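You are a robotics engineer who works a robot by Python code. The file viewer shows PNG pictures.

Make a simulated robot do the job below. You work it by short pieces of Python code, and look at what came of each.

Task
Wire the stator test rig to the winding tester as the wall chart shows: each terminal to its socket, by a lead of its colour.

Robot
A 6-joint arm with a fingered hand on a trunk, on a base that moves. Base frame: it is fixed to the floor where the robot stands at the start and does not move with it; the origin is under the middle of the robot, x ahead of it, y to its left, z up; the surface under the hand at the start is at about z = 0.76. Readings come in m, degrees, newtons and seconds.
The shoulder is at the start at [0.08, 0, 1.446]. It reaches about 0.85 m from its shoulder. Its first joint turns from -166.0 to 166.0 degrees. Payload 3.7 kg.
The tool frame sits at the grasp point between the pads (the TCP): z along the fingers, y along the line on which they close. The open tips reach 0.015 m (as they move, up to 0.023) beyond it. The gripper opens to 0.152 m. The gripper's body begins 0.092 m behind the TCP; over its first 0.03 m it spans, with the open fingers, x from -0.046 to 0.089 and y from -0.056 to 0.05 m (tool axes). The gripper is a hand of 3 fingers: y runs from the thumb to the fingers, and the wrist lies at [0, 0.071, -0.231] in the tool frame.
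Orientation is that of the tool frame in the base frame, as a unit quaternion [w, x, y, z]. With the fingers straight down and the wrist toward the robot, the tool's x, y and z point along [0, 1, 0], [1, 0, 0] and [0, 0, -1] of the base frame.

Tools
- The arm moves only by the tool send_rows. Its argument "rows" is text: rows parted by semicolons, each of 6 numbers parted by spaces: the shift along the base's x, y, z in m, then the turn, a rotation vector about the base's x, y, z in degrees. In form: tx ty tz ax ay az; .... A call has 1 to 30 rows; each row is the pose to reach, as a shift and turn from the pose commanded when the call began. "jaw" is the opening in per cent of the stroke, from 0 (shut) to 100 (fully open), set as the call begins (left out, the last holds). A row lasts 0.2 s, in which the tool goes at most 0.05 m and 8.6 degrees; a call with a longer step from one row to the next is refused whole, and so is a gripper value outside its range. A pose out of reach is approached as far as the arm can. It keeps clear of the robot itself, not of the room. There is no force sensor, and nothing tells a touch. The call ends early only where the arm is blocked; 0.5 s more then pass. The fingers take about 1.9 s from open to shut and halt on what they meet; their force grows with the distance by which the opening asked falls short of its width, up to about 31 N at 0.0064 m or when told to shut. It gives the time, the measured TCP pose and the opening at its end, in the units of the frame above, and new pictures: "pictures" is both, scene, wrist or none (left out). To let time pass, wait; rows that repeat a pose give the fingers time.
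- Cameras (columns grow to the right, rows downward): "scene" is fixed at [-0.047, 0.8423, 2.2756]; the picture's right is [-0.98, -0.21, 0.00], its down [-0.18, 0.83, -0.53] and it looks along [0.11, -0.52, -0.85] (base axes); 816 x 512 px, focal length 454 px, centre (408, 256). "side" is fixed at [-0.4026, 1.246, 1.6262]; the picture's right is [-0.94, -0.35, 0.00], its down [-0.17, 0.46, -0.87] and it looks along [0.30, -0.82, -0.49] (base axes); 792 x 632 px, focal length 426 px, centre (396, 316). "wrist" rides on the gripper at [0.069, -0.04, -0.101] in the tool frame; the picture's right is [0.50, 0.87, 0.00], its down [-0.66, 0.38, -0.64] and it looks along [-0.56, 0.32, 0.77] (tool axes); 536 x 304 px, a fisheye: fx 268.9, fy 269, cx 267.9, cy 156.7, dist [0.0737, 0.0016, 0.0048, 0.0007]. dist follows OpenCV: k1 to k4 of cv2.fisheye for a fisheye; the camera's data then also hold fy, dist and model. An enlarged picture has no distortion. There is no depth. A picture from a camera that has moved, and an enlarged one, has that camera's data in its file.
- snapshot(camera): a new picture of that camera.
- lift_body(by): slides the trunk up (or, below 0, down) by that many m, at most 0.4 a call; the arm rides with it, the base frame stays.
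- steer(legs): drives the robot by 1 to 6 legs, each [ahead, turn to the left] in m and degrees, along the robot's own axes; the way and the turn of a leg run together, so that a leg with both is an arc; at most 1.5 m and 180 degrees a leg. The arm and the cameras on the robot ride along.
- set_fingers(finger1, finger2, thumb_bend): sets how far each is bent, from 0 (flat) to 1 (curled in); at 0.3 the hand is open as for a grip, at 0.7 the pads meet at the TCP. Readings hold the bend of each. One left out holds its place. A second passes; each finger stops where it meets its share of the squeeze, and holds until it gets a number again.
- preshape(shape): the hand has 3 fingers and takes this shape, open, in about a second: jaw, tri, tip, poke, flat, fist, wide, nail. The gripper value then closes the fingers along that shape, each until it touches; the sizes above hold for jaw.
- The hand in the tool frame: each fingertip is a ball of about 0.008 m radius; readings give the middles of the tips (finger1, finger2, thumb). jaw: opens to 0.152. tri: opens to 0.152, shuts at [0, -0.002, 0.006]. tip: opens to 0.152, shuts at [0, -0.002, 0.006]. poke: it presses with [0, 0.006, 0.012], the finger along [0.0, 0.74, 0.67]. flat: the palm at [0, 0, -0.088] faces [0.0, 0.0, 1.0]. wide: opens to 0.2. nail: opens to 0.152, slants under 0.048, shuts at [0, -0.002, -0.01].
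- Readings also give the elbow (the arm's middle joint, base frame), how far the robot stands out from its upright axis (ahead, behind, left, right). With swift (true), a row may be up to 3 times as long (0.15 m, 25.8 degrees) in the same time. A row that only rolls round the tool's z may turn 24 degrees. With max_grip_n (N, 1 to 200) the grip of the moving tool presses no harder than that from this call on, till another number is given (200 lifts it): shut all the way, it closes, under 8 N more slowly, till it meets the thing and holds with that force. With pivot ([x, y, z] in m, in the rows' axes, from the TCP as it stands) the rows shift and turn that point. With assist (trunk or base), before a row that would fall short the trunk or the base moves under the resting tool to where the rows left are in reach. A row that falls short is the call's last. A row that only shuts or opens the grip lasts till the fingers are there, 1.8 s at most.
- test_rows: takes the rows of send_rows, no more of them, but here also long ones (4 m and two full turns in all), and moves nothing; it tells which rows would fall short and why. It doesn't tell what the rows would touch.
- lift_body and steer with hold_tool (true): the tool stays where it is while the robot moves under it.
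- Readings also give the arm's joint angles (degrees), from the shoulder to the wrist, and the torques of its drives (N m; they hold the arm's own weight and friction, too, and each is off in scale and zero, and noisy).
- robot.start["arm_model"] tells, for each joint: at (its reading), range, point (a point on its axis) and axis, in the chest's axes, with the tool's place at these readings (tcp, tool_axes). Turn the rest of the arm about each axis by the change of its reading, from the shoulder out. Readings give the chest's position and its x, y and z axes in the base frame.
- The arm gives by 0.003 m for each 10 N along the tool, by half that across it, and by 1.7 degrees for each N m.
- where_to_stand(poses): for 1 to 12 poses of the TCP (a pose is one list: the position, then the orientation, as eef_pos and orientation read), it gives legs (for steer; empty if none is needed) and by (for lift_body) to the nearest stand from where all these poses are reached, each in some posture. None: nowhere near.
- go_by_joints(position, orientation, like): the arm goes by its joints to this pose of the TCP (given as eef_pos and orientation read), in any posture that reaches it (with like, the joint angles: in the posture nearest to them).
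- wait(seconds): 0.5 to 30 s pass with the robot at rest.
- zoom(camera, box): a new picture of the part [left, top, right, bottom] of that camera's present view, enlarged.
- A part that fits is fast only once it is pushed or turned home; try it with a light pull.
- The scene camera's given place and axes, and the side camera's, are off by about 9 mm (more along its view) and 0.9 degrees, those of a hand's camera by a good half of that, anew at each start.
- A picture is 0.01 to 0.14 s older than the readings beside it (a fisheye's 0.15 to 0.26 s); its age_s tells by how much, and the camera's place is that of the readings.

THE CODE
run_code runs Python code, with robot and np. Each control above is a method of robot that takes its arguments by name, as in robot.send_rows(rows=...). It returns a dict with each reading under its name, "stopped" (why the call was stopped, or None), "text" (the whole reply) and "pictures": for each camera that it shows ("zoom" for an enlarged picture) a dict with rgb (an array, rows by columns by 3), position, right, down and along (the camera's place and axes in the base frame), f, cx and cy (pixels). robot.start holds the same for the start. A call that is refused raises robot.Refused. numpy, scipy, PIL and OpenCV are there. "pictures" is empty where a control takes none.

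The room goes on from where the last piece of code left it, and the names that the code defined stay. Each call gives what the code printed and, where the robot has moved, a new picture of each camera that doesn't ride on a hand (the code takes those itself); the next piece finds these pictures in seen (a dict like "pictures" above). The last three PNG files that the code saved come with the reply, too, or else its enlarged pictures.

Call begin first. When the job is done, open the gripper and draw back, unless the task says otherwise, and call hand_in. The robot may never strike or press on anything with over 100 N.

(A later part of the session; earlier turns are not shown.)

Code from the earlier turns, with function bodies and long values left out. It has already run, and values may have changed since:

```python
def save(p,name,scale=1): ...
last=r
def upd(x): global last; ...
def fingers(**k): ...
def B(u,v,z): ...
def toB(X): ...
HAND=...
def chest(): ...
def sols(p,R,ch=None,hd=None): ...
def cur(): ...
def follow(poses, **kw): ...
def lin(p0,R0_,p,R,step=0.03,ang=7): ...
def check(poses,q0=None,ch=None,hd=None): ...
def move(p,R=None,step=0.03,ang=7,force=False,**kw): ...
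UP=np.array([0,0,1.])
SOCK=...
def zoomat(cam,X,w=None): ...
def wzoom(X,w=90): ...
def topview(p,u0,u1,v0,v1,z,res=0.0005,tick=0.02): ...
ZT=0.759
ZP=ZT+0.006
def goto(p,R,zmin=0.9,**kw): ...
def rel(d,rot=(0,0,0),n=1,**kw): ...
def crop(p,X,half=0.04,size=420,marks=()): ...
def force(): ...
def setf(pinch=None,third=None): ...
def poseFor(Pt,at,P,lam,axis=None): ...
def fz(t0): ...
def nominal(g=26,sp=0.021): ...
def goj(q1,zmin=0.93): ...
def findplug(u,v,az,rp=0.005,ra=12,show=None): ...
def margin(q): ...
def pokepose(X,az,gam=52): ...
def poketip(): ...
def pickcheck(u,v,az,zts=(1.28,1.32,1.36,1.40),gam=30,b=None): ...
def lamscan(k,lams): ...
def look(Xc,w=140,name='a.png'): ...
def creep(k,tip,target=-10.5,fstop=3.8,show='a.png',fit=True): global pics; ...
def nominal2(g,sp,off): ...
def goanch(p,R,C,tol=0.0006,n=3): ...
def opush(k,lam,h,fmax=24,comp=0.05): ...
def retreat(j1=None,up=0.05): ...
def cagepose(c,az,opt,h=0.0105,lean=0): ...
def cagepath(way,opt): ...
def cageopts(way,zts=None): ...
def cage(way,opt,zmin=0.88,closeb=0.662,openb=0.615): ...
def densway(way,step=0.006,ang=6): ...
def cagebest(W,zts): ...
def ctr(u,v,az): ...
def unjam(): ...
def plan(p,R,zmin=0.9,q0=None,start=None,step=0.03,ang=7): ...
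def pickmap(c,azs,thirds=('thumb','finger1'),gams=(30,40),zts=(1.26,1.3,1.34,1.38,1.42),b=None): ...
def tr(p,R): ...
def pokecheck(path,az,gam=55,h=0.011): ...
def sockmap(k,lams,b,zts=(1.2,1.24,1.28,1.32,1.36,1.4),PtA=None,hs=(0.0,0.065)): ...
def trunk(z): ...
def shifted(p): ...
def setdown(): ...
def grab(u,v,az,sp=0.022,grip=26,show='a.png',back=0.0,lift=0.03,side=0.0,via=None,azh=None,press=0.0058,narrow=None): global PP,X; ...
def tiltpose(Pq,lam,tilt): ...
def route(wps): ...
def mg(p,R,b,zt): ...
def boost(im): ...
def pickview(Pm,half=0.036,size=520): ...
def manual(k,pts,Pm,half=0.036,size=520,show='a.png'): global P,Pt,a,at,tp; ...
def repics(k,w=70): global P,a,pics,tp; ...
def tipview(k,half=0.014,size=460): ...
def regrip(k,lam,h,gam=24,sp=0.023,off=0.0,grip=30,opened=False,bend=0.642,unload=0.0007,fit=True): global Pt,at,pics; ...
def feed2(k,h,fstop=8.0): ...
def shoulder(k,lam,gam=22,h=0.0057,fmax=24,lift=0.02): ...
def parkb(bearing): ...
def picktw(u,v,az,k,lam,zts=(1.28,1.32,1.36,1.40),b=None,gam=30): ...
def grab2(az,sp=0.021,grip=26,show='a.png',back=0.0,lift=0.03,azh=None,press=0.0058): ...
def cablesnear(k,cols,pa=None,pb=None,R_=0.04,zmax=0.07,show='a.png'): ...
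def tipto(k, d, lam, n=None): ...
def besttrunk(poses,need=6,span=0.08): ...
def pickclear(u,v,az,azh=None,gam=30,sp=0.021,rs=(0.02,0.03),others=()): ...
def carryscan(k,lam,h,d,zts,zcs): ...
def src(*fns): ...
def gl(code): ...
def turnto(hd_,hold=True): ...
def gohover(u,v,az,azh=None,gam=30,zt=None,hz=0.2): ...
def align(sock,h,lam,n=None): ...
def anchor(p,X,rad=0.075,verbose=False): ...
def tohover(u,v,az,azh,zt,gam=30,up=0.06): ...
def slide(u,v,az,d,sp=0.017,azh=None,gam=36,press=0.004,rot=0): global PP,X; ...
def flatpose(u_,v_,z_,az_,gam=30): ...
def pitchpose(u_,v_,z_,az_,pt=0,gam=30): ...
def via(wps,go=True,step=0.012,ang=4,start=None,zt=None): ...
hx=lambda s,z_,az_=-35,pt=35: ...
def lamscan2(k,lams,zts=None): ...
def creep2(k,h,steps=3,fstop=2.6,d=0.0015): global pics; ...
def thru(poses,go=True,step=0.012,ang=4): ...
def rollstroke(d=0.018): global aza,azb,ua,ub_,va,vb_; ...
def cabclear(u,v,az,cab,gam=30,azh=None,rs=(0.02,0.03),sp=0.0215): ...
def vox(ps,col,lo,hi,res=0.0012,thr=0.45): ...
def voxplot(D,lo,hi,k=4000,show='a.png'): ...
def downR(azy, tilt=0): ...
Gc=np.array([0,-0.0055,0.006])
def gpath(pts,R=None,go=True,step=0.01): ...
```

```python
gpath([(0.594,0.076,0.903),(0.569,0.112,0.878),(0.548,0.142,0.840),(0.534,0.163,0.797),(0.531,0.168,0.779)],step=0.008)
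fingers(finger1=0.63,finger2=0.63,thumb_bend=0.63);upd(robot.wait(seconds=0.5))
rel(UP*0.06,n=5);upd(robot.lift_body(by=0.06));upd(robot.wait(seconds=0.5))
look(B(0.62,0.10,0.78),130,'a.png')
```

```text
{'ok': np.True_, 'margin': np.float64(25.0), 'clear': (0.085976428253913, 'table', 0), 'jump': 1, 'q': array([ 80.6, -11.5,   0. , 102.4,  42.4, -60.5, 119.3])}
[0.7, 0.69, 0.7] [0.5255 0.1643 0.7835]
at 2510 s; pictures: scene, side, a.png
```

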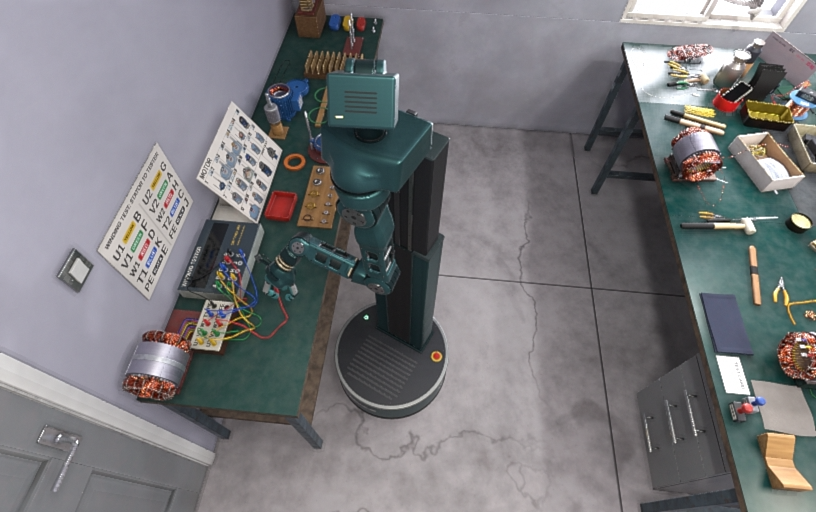

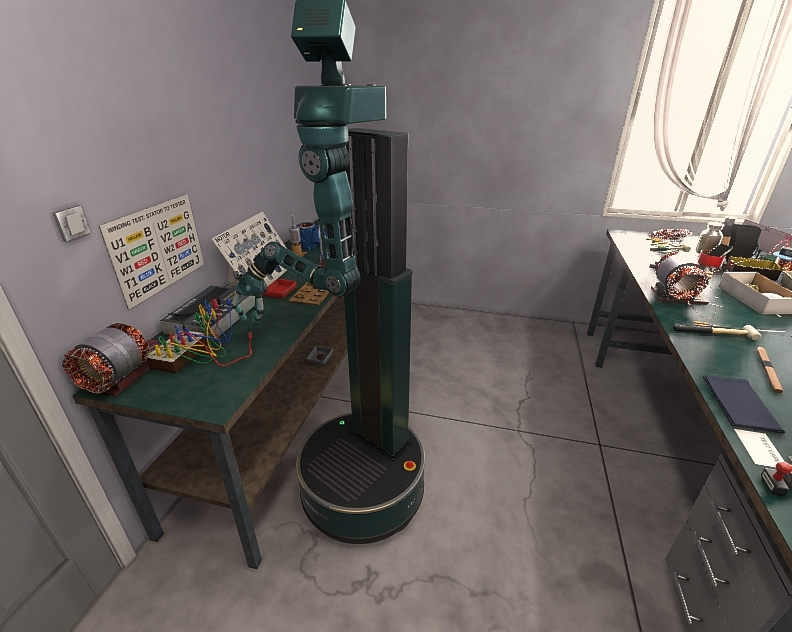

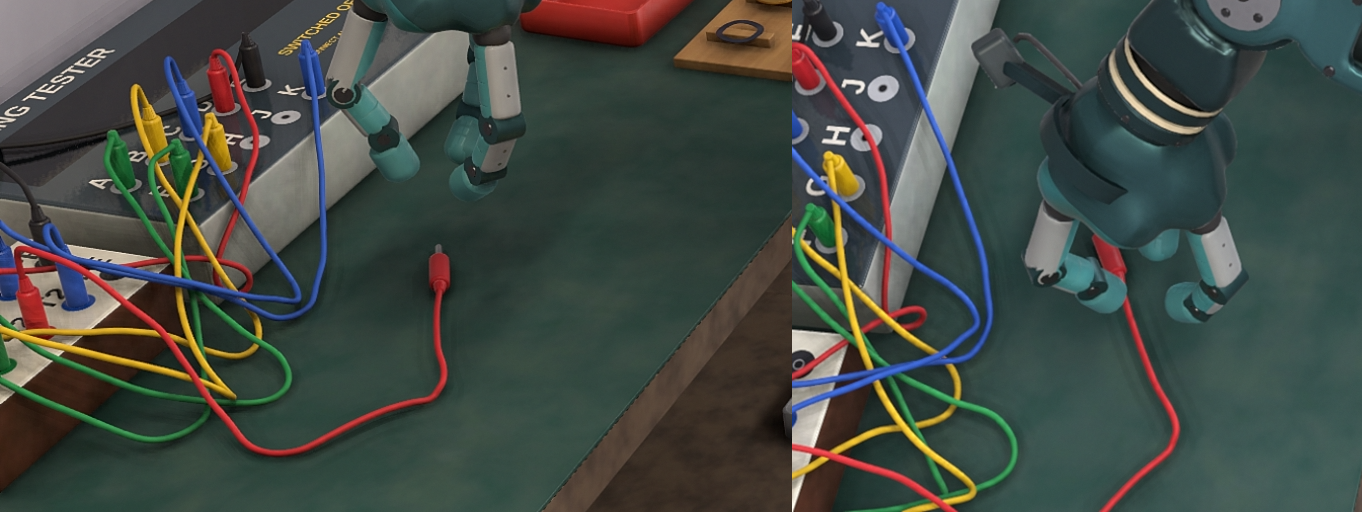

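```python
Pn,an=nominal(30,0.02)
p,R=poseFor(Pn,an,SOCK['H']+UP*0.075+B(-0.02,-0.01,0),240)
goto(p+UP*0.03,R,0.89);move(p,R);upd(robot.wait(seconds=0.5));print(last['joint angles'],toB(cur()[0]))
C=SOCK['H']
def hcheck(k='H',col='red',show='a.png'):
    C=SOCK[k];ps=[anchor(wzoom(C+UP*0.01,170),C),anchor(zoomat('scene',C+UP*0.01,70),C),anchor(zoomat('side',C+UP*0.01,70),C)]
    c=toB(C);G=vox(ps[:2],col,c-[0.035,0.04,-0.002],c+[0.03,0.045,0.035],0.0008,0.5)-c
    for v_ in np.arange(-0.025,0.045,0.005):
        m=np.abs(G[:,1]-v_)<0.0008
        if m.any(): print((G[m].mean(0)*1000).round(1),(G[m].std(0)*1000).round(1),'d %.1f'%(np.hypot(*G[m].mean(0)[:2])*1000))
    save(np.hstack([crop(p,C+UP*0.01,0.05,450,[C]) for p in ps]),show)
hcheck()
```

```text
[85.6, 39.4, 0.0, 50.9, -9.6, -91.8, -80.3] [0.7154 0.033  0.9173]
[  8.7 -10.   17.2] [1.6 0.4 1.9] d 13.3
[ 3.8 -5.2 15. ] [1.6 0.4 2. ] d 6.5
[-1.4 -0.4 13.4] [1.4 0.4 1.9] d 1.5
[-6.1  5.2 11.6] [1.5 0.4 2. ] d 8.0
[-10.   10.   11.1] [1.4 0.4 2.2] d 14.1
[-13.1  14.8  10.3] [1.5 0.4 2.4] d 19.8
[-16.1  19.6   9.7] [1.6 0.4 2.4] d 25.4
[-19.2  25.2   8.5] [1.6 0.4 2.7] d 31.7
[-21.4  30.    7.8] [1.7 0.4 2.7] d 36.8
[-23.3  34.8   7.2] [1.7 0.4 2.8] d 41.9
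[-25.   39.6   6.4] [1.6 0.4 2.6] d 46.8
[-26.8  44.8   5.3] [1.5 0.  2.2] d 52.2
at 2520 s; pictures: scene, side, a.png
```

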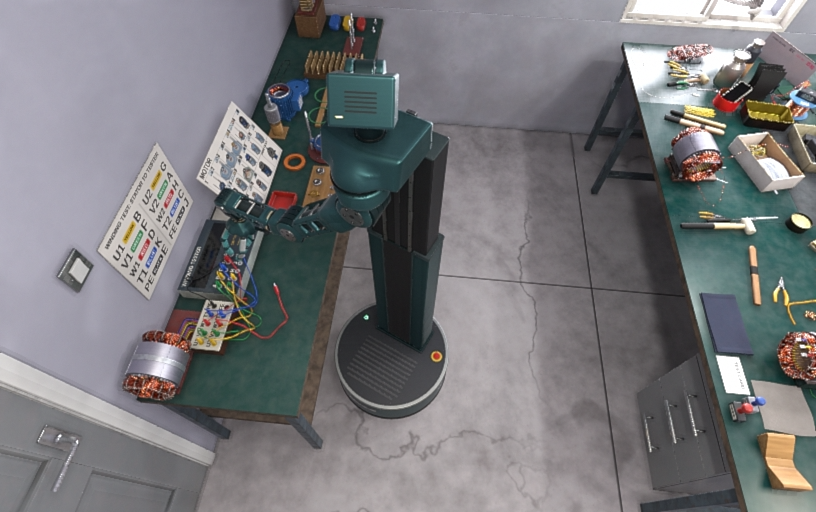

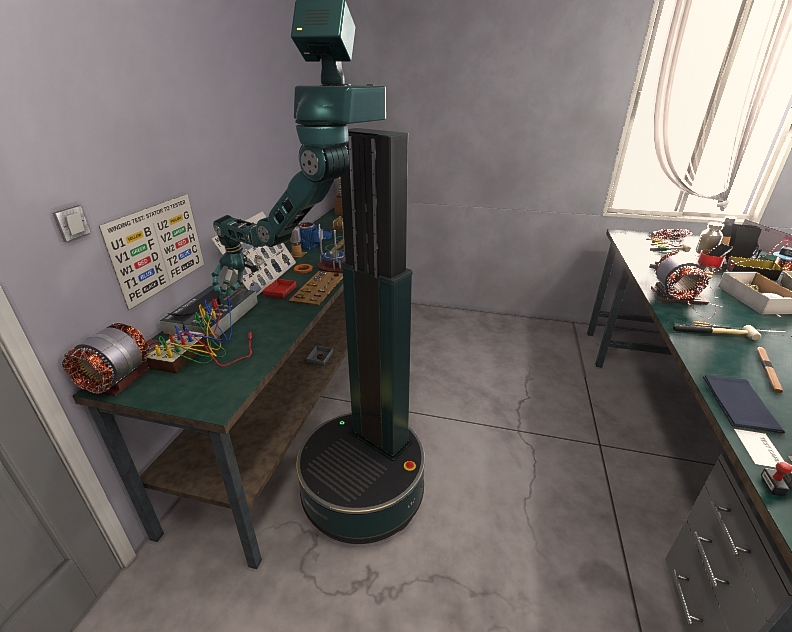

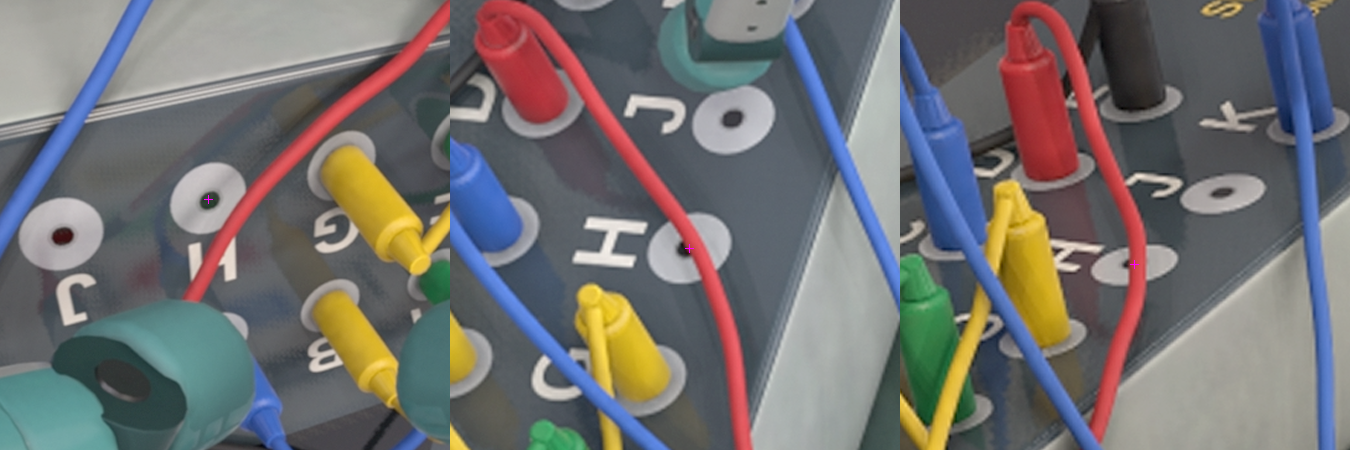

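```python
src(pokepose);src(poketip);print(HAND)
rel(UP*0.05+B(-0.06,0,0),n=4)
upd(robot.preshape(shape='poke'));print(last['bend'],last['fingertips'])
ch,hd=chest()
for az in (0,-20,-40,20):
  for gam in (45,55):
    p,R=pokepose(C+B(0.015,0,0.011),az,gam)
    print(az,gam,[[(q.round().astype(int).tolist(),round(margin(q))) for q in sols(p,R,np.r_[ch[:2],zt],hd) if q[5]<0] for zt in (1.32,1.38,1.44)])
look(cur()[0],120,'a.png')
```

```text
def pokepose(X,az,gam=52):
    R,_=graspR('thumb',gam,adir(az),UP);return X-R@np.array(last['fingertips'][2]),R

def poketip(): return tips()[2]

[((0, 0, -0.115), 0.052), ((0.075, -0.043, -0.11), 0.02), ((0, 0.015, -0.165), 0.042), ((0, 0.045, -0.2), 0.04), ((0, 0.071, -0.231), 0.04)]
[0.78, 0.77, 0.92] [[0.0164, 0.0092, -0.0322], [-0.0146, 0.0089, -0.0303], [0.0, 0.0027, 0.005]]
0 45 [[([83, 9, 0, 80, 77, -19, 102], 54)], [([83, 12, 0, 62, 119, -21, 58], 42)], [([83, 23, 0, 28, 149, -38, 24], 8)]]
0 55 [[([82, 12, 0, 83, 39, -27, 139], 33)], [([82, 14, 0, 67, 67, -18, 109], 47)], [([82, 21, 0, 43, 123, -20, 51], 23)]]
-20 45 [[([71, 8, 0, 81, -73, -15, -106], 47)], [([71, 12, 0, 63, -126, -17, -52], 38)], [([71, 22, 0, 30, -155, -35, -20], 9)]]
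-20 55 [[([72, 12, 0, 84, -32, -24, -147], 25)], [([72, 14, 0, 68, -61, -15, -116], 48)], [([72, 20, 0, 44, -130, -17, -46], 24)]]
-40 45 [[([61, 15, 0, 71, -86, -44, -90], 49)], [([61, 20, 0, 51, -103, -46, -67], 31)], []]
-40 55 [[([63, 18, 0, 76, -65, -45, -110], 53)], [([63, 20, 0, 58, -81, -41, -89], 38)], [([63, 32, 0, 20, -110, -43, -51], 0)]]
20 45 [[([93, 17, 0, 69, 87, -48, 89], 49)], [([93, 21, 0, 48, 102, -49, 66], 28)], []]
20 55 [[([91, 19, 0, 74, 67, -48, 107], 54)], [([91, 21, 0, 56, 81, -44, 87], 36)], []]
at 2523 s; pictures: scene, side, a.png
```

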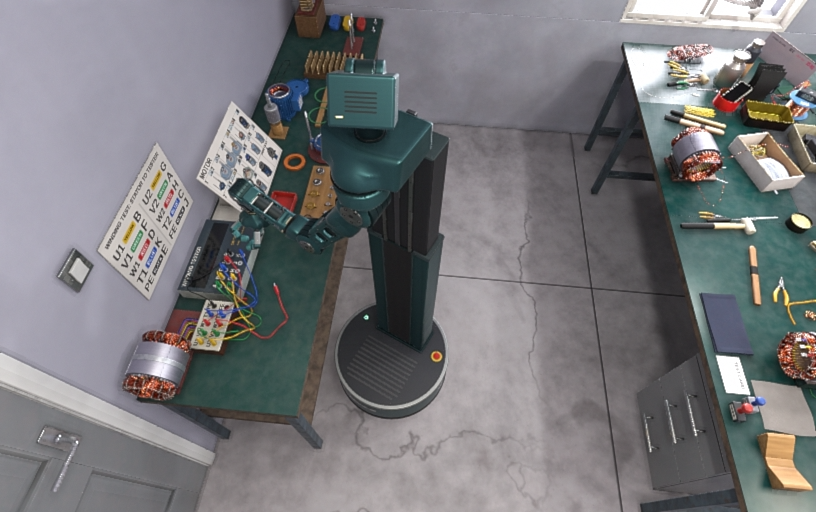

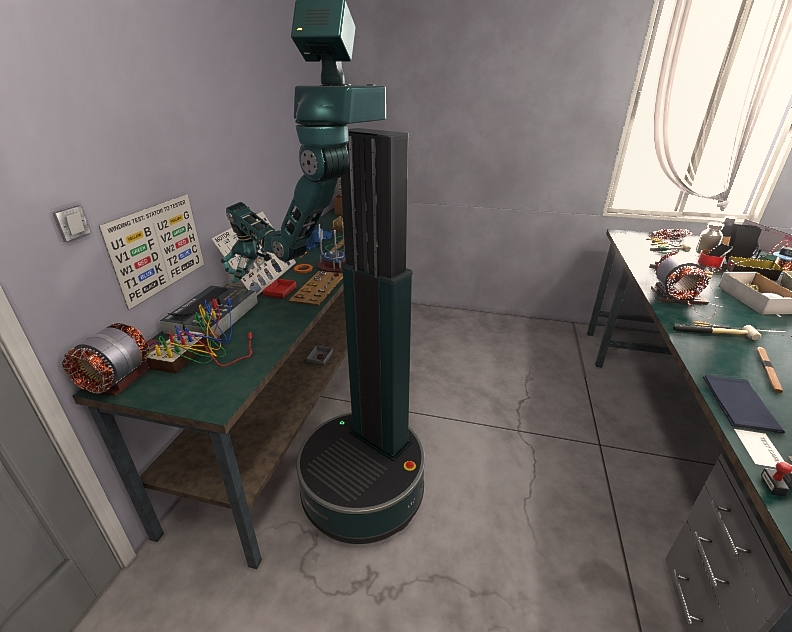

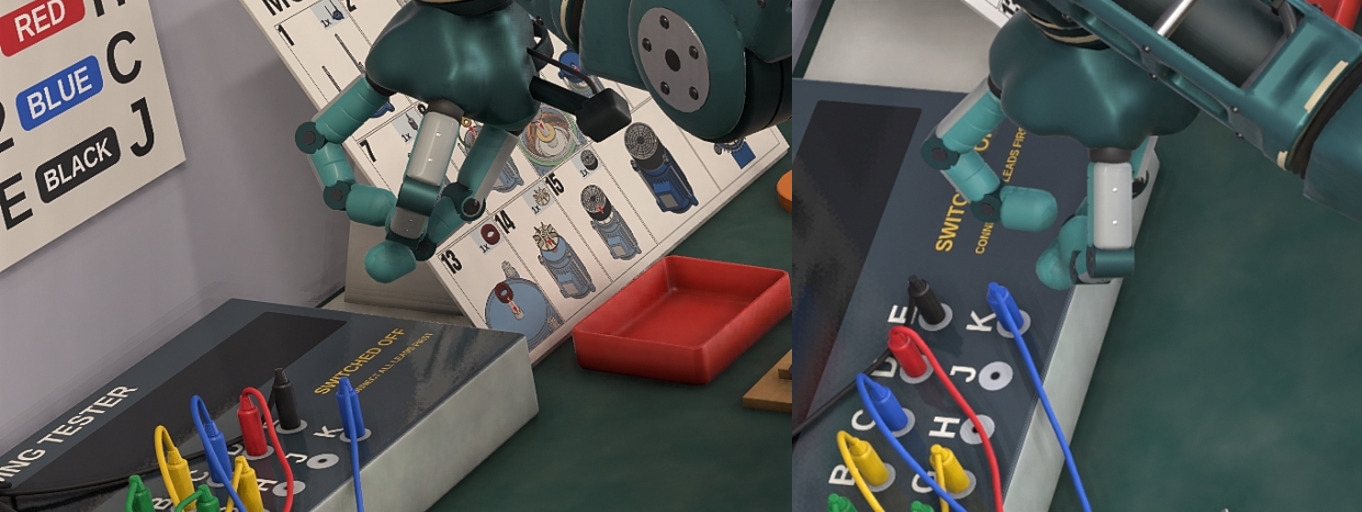

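```python
fingers(finger1=1.0,finger2=1.0);upd(robot.wait(seconds=0.5));print(last['bend'],last['fingertips'])
look(cur()[0]+UP*0.03,90,'a.png')
```

```text
[0.78, 0.79, 0.9] [[0.0078, 0.0053, -0.0218], [-0.0072, 0.005, -0.0228], [-0.0006, 0.0006, 0.0057]]
at 2525 s; pictures: scene, side, a.png
```

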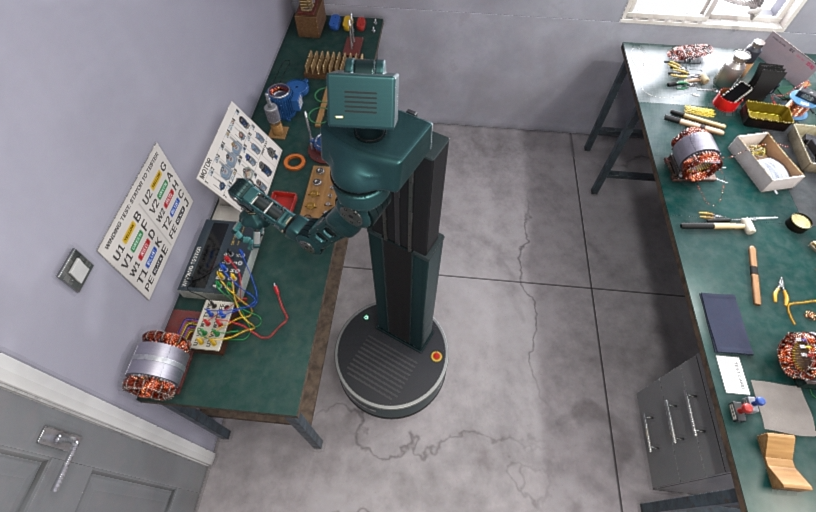

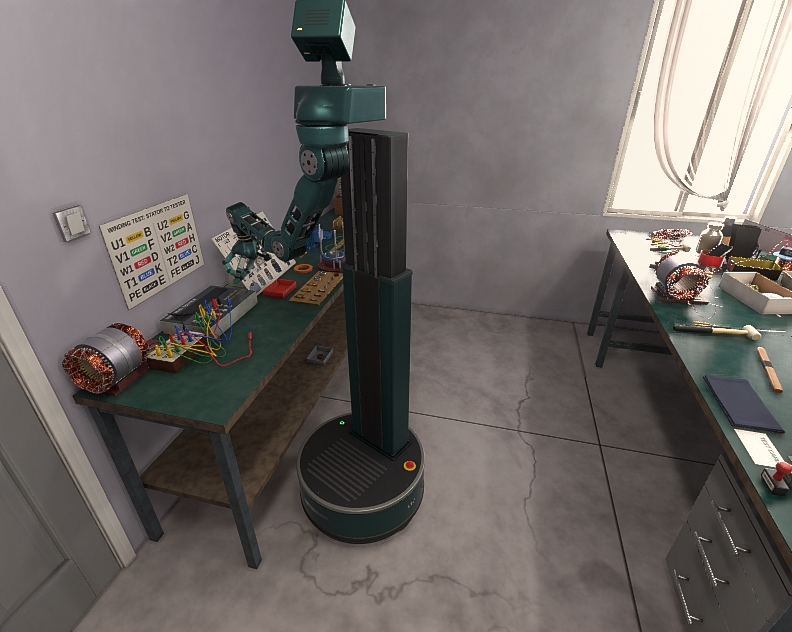

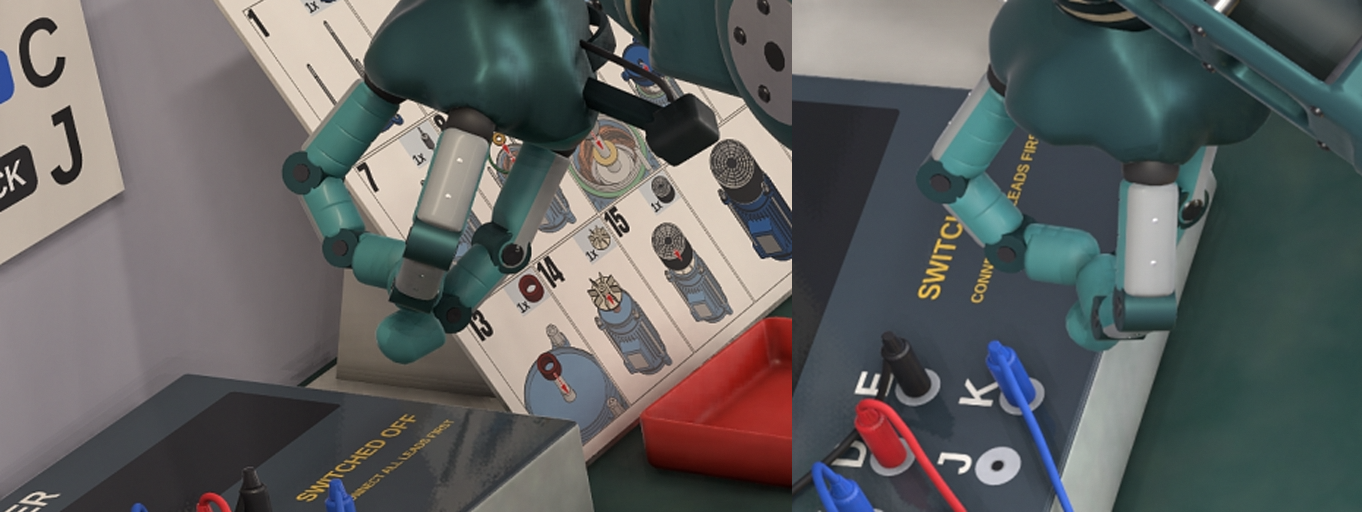

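```python
upd(robot.preshape(shape='poke'));print(last['bend'],last['fingertips'])
c0=toB(C);PK=lambda d:C+B(*d)*0.001
p,R=pokepose(PK((9,8,11)),20,55)
ch,hd=chest();q1=[q for q in sols(p+UP*0.15,R) if q[5]<0][0];print(q1.round(),margin(q1))
goj(q1);upd(robot.lift_body(by=-0.07));upd(robot.wait(seconds=0.5));print(toB(poketip()-C)*1000,last['joint angles'])
rel(PK((9,8,45))-poketip(),n=4);upd(robot.wait(seconds=0.5));print(toB(poketip()-C)*1000)
look(C+UP*0.03,90,'a.png')
```

```text
[0.78, 0.78, 0.9] [[0.0173, 0.01, -0.0338], [-0.0169, 0.0098, -0.0334], [-0.0006, 0.0006, 0.0057]]
[ 90.  17.   0.  86.  59. -53. 120.] 52.44071653518674
[10.6385  7.3067 91.3688] [90.1, 16.7, 0.0, 85.9, 59.0, -52.3, 119.4]
[ 8.7168 10.032  45.5887]
at 2537 s; pictures: scene, side, a.png
```

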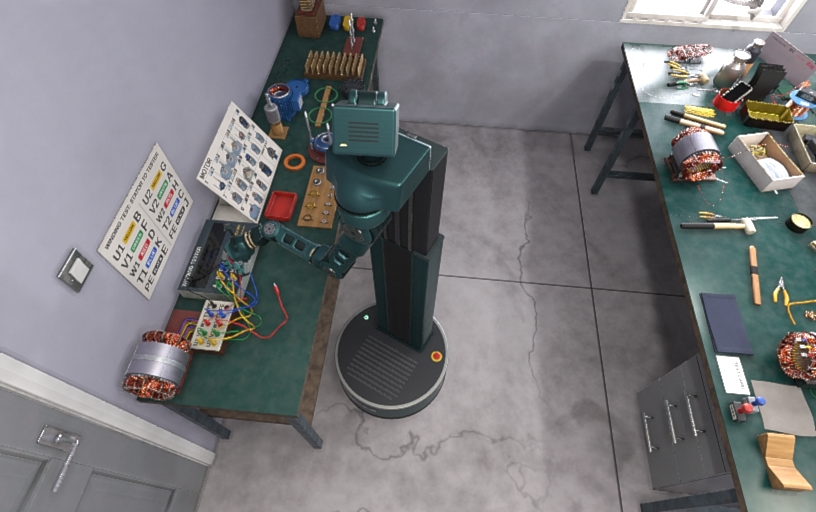

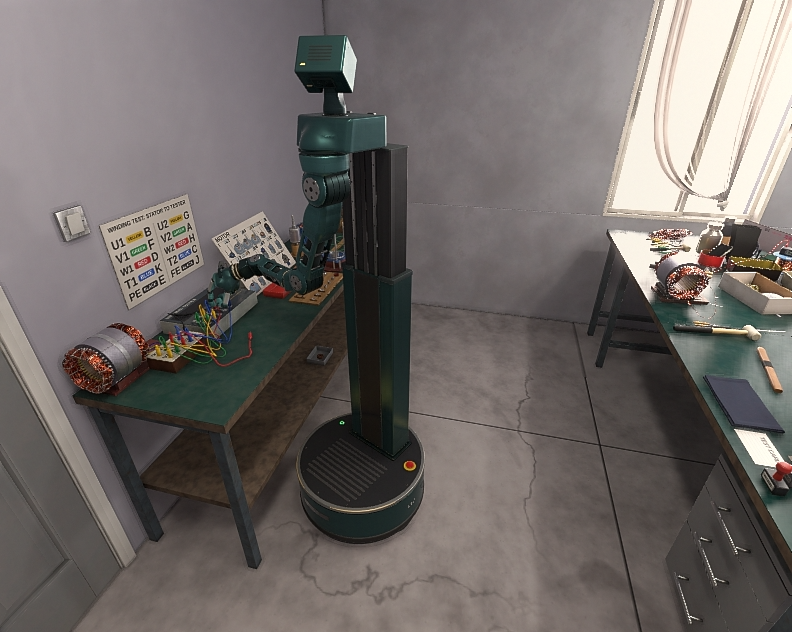

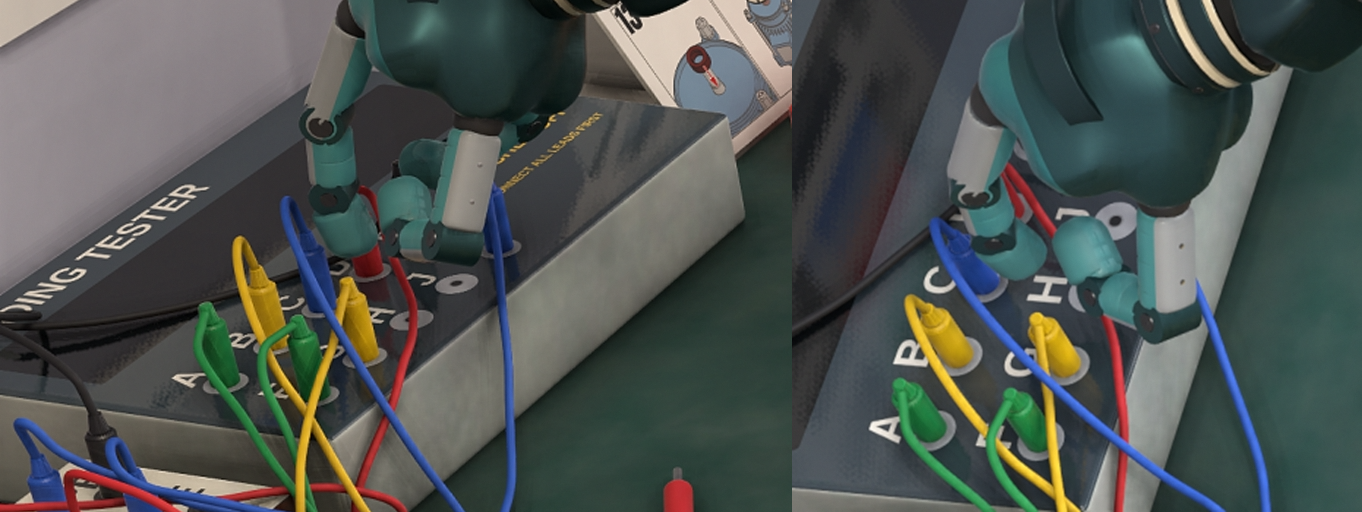

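```python
t0=force()[1]
rel(PK((10,9,20))-poketip(),n=4);upd(robot.wait(seconds=0.5));print(toB(poketip()-C)*1000,fz(t0))
rel(PK((10,9,11))-poketip(),n=3);upd(robot.wait(seconds=0.5));print(toB(poketip()-C)*1000,fz(t0))
rel(B(-0.038,-0.014,0),n=7);upd(robot.wait(seconds=0.5));print(toB(poketip()-C)*1000,fz(t0))
look(C+B(-0.02,0.02,0),90,'a.png')
```

```text
[ 9.022   8.1976 19.9455] 0.6303477539870275
[10.7933  8.5235 10.9582] 0.49149245066816577
[-25.1463  -4.8551  10.5813] 3.0629503124759925
at 2543 s; pictures: scene, side, a.png
```

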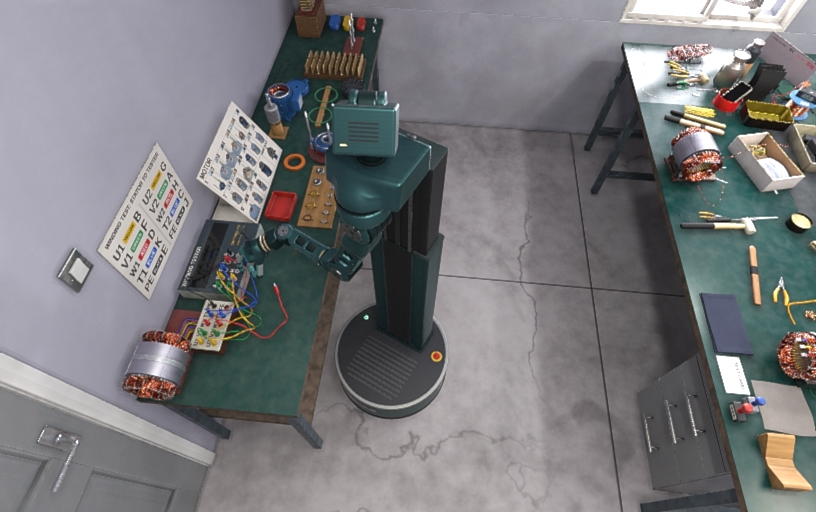

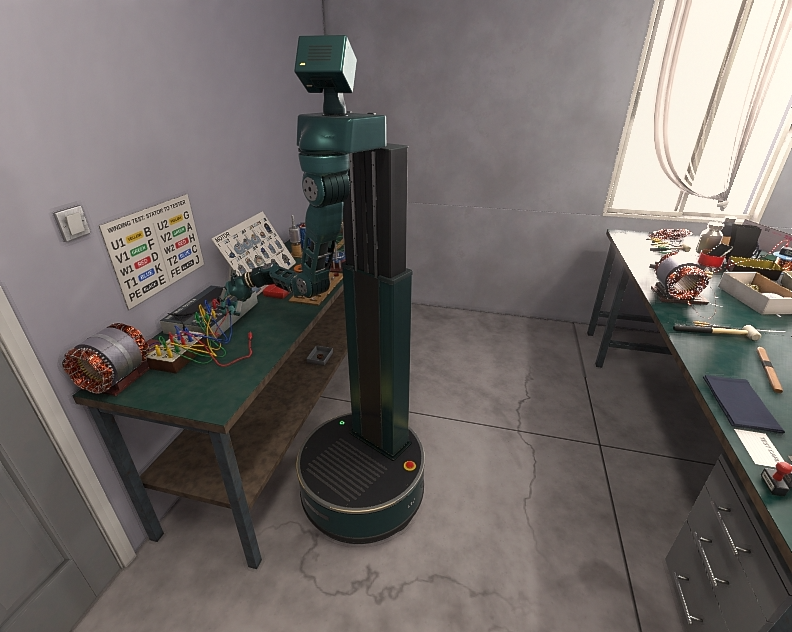

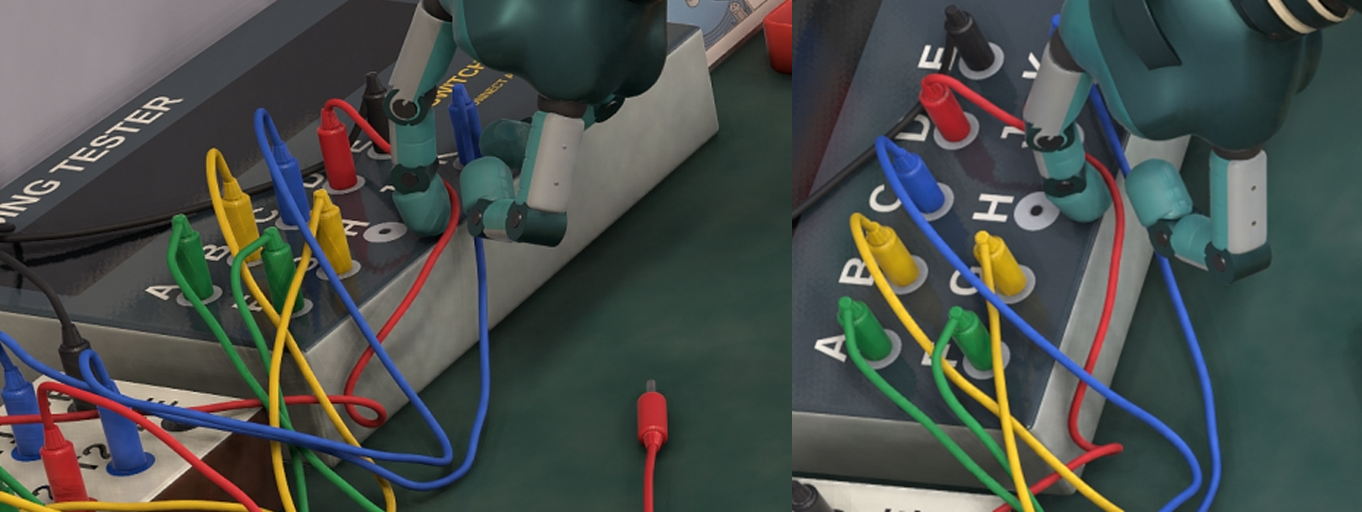

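```python
rel(B(-0.016,-0.002,0),n=4);rel(B(-0.014,-0.003,-0.015),n=4);upd(robot.wait(seconds=2));print(toB(poketip()-C)*1000,fz(t0))
look(C+B(-0.02,0.03,0),90,'a.png')
rel(B(0.006,0.002,0.0),n=2);rel(B(0.004,0.002,0.018),n=4);rel(B(0.02,0.012,0.004),n=5);rel(UP*0.05,n=6);upd(robot.wait(seconds=2));print(toB(poketip()-C)*1000)
look(C+B(-0.02,0.03,0),90,'b.png')
```

```text
[-54.936   -8.6047  -4.2685] 8.332072268590982
[-25.1506   4.7206  66.1716]
at 2554 s; pictures: scene, side, a.png, b.png
```

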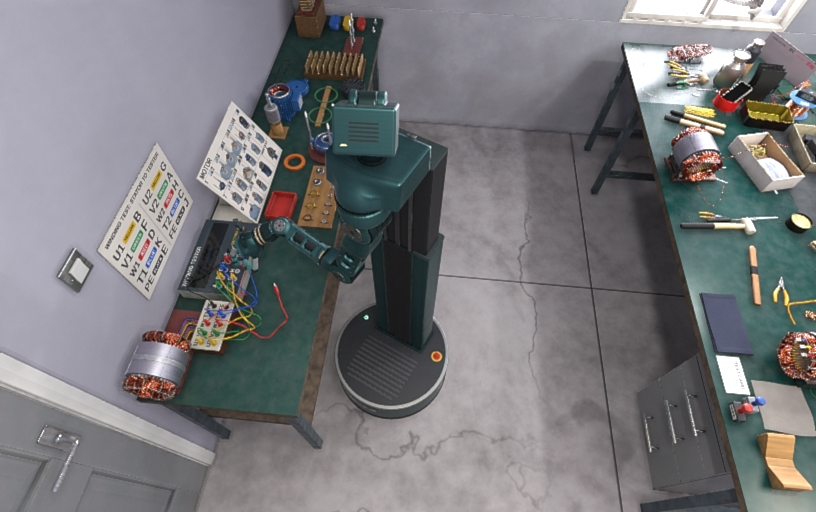

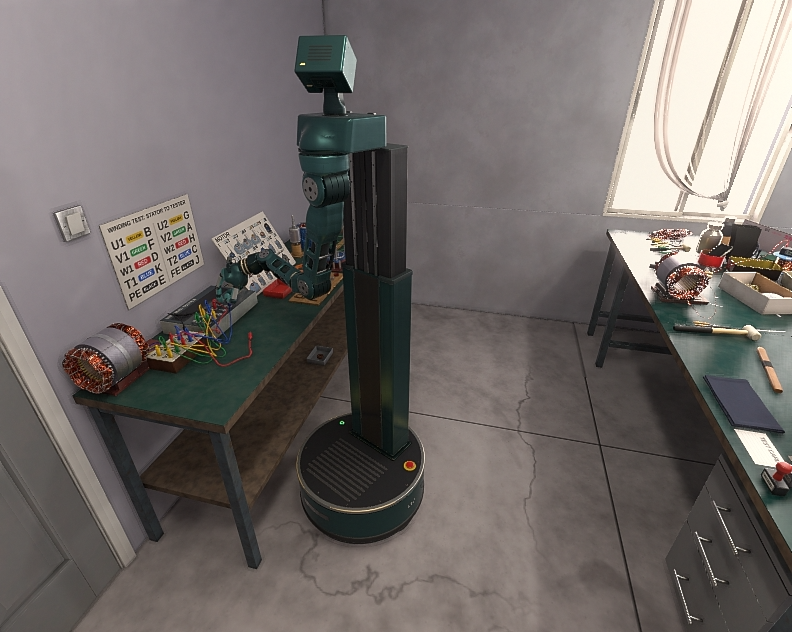

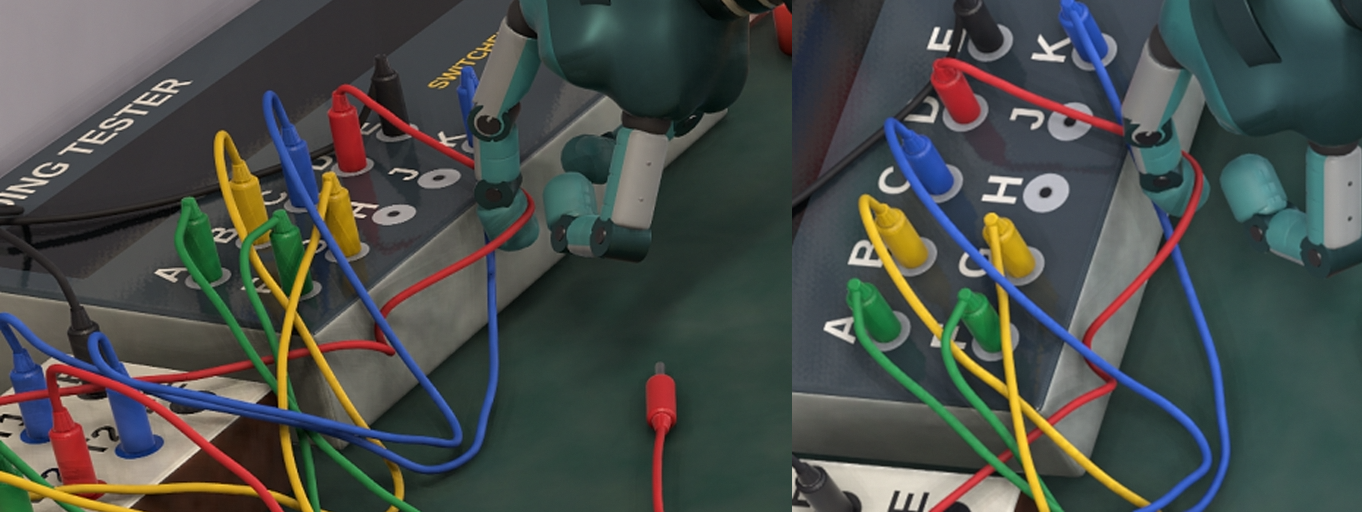

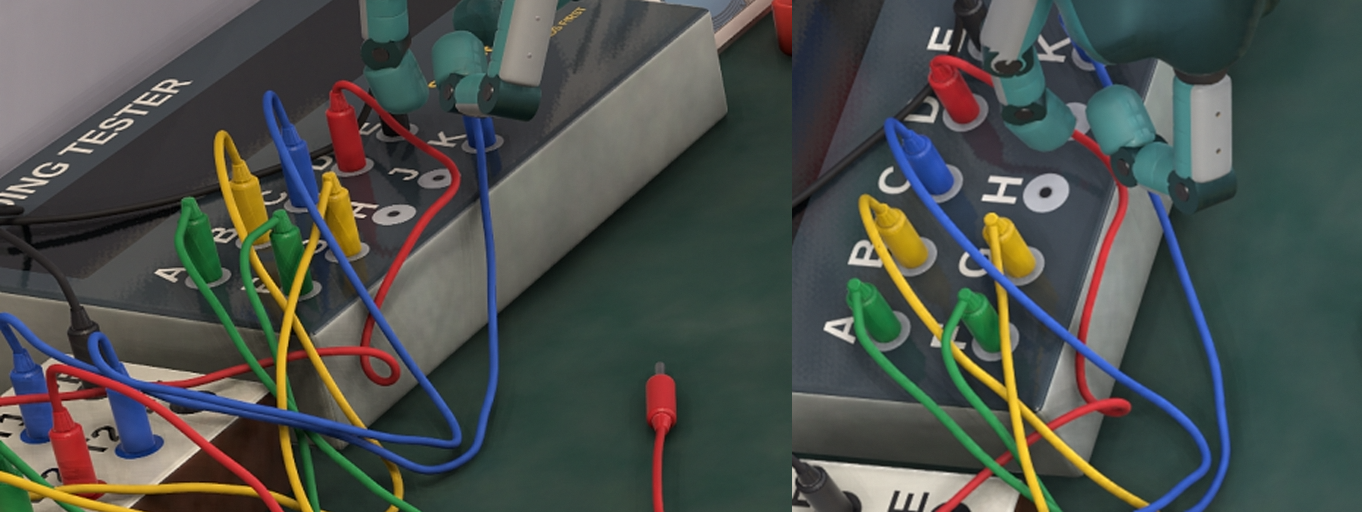

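```python
rel(UP*0.03+B(-0.05,0,0),n=3);upd(robot.lift_body(by=0.06));upd(robot.preshape(shape='tip'));setf(0.56,0.56);setf(0.644,0.6)
parkb(-30)
pa=zoomat('side',B(0.62,0.10,ZT),150);pb=zoomat('scene',B(0.62,0.10,ZT),150)
save(np.hstack([topview(p,0.48,0.80,-0.06,0.32,ZP,0.0006) for p in (pa,pb)]),'a.png')
look(C+B(-0.01,0.0,0.01),70,'b.png')
```

```text
at 2567 s; pictures: scene, side, a.png, b.png
```

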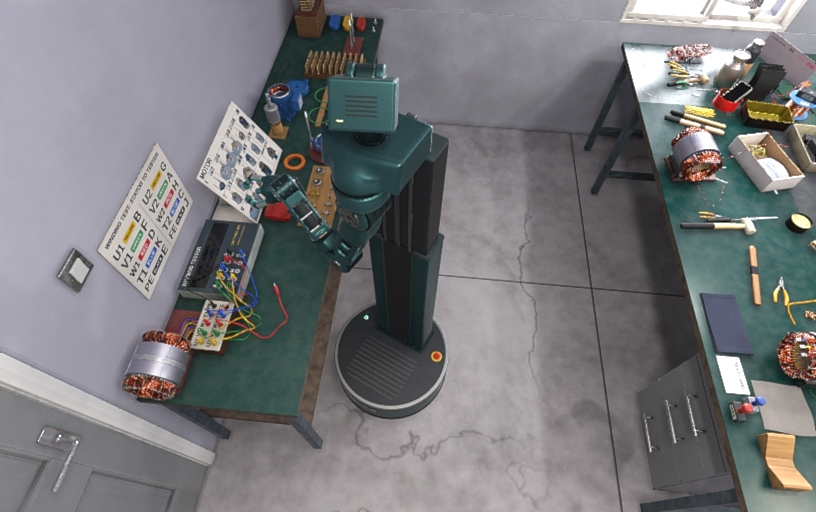

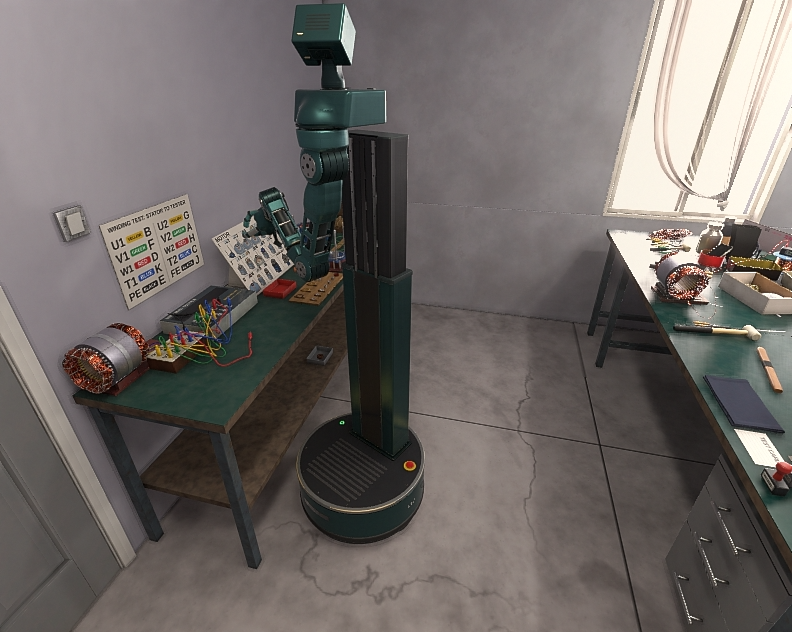

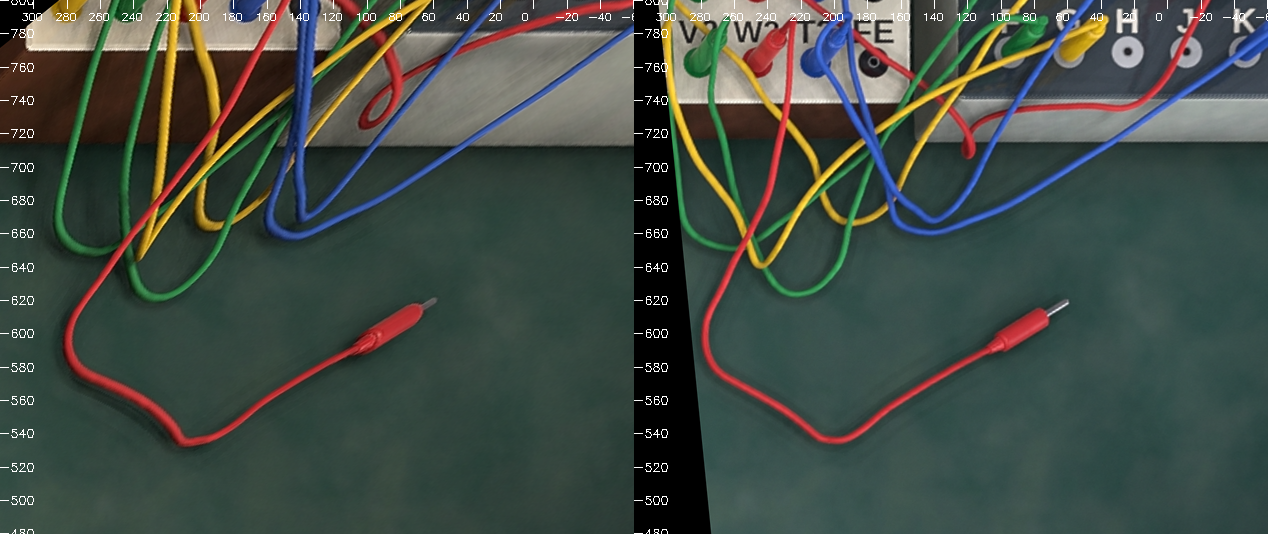

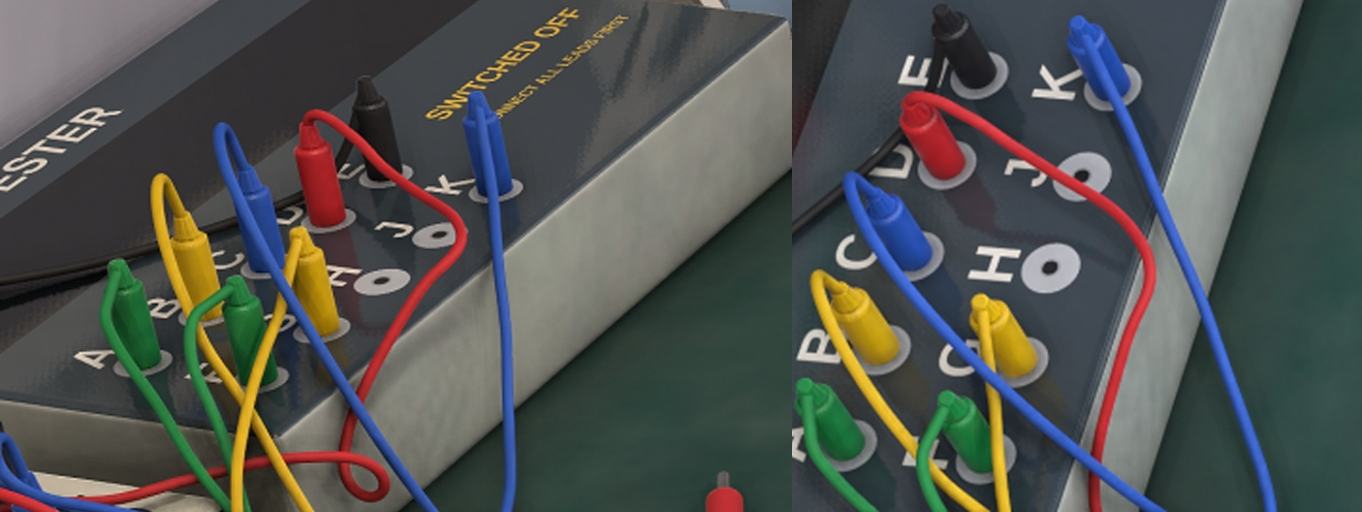

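```python
r2=findplug(0.611,0.073,-57,show='b.png')
pickcheck(*r2,zts=(1.22,1.25,1.28,1.32))
picktw(*r2,'H',238,zts=(1.25,1.28,1.32,1.36,1.40))
pickclear(*r2)
```

```text
plug [  0.6102   0.0753 -58.3256   0.7009]
1.22 [[([38, 0, 0, 88, -100, -86, -87], 22, 0.027)], [([38, -1, 0, 102, -99, -83, -100], 22, 0.087)]]
1.25 [[([38, 1, 0, 80, -101, -87, -81], 24, 0.027)], [([38, -1, 0, 96, -100, -84, -94], 22, 0.087)]]
1.28 [[([38, 3, 0, 71, -101, -88, -73], 25, 0.027)], [([38, 0, 0, 88, -100, -86, -87], 22, 0.087)]]
1.32 [[([38, 7, 0, 56, -101, -90, -62], 25, 0.027)], [([38, 1, 0, 77, -101, -87, -78], 24, 0.087)]]
(np.float64(0.61), np.float64(0.075), -58) H 238 1.25:m21 j5 -100 - | 1.28:m22 j5 -101 s0 tw37 | 1.32:m24 j5 -101 s7 tw34 | 1.36:m8 j5 -100 s15 tw28 | 1.40:- s21
(np.float64(0.6102489893688537), np.float64(0.07534745721371698), np.float64(-58.32560231250549), np.float64(-58.32560231250549), 30) [('f1', (126.0, 'tester'), [580.0, 84.0, 768.0]), ('f2', (89.9, 'tester'), [616.0, 106.0, 768.0]), ('th', (95.7, 'tester'), [610.0, 75.0, 808.0])]
at 2567 s; pictures: b.png
```

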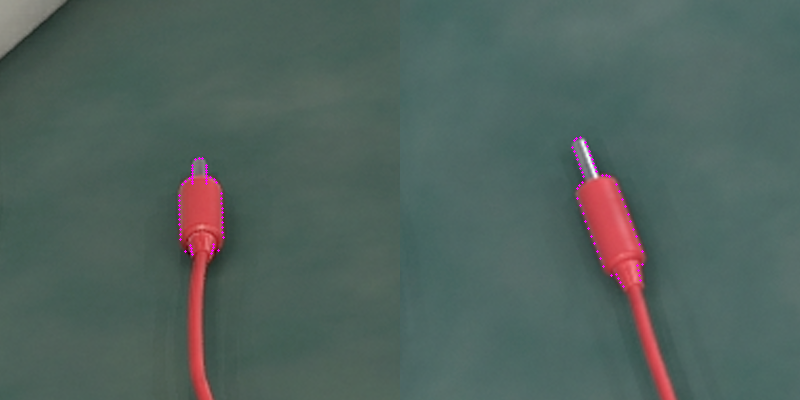

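```python
tohover(*r2,r2[2],1.29,gam=30)
res=grab(*r2,sp=0.0215,narrow=0.648,press=0.0052,side=0.0);print(res)
```

```text
via [  39.   -0.    0.   86. -100.  -86.  -85.] 23
hover q [38.2, 1.0, 0.0, 78.0, -100.9, -87.1, -78.3]
wrist fit [  0.6084   0.0753 -58.3115   0.7848]
wrist fit [  0.609    0.0767 -58.2662   0.8131]
at [-0.8 -0.2  1.4]
down [ 2.5 -0.1 -1.5] [0.65, 0.65] sep 31.2 F 9.3
closed [ 4.1 -2.3 -0.3] [0.66, 0.66] sep 24.7 F 8.4
again [ 3.9 -2.8 -0.3] [0.67, 0.67] sep 22.4 F 5.4
up [ 3.2 -3.2  7.7] [0.67, 0.67] sep 22.4 F -0.9
[[0.0111, 0.0061, 0.0078], [-0.0113, 0.006, 0.0081], [-0.0008, -0.0273, 0.0057]]
inhand sc 0.36 gamma 31.4 yaw 0.7 sp 21.5 off 5.6 side -0.9
5.623389787649735
at 2590 s; pictures: scene, side, a.png
```

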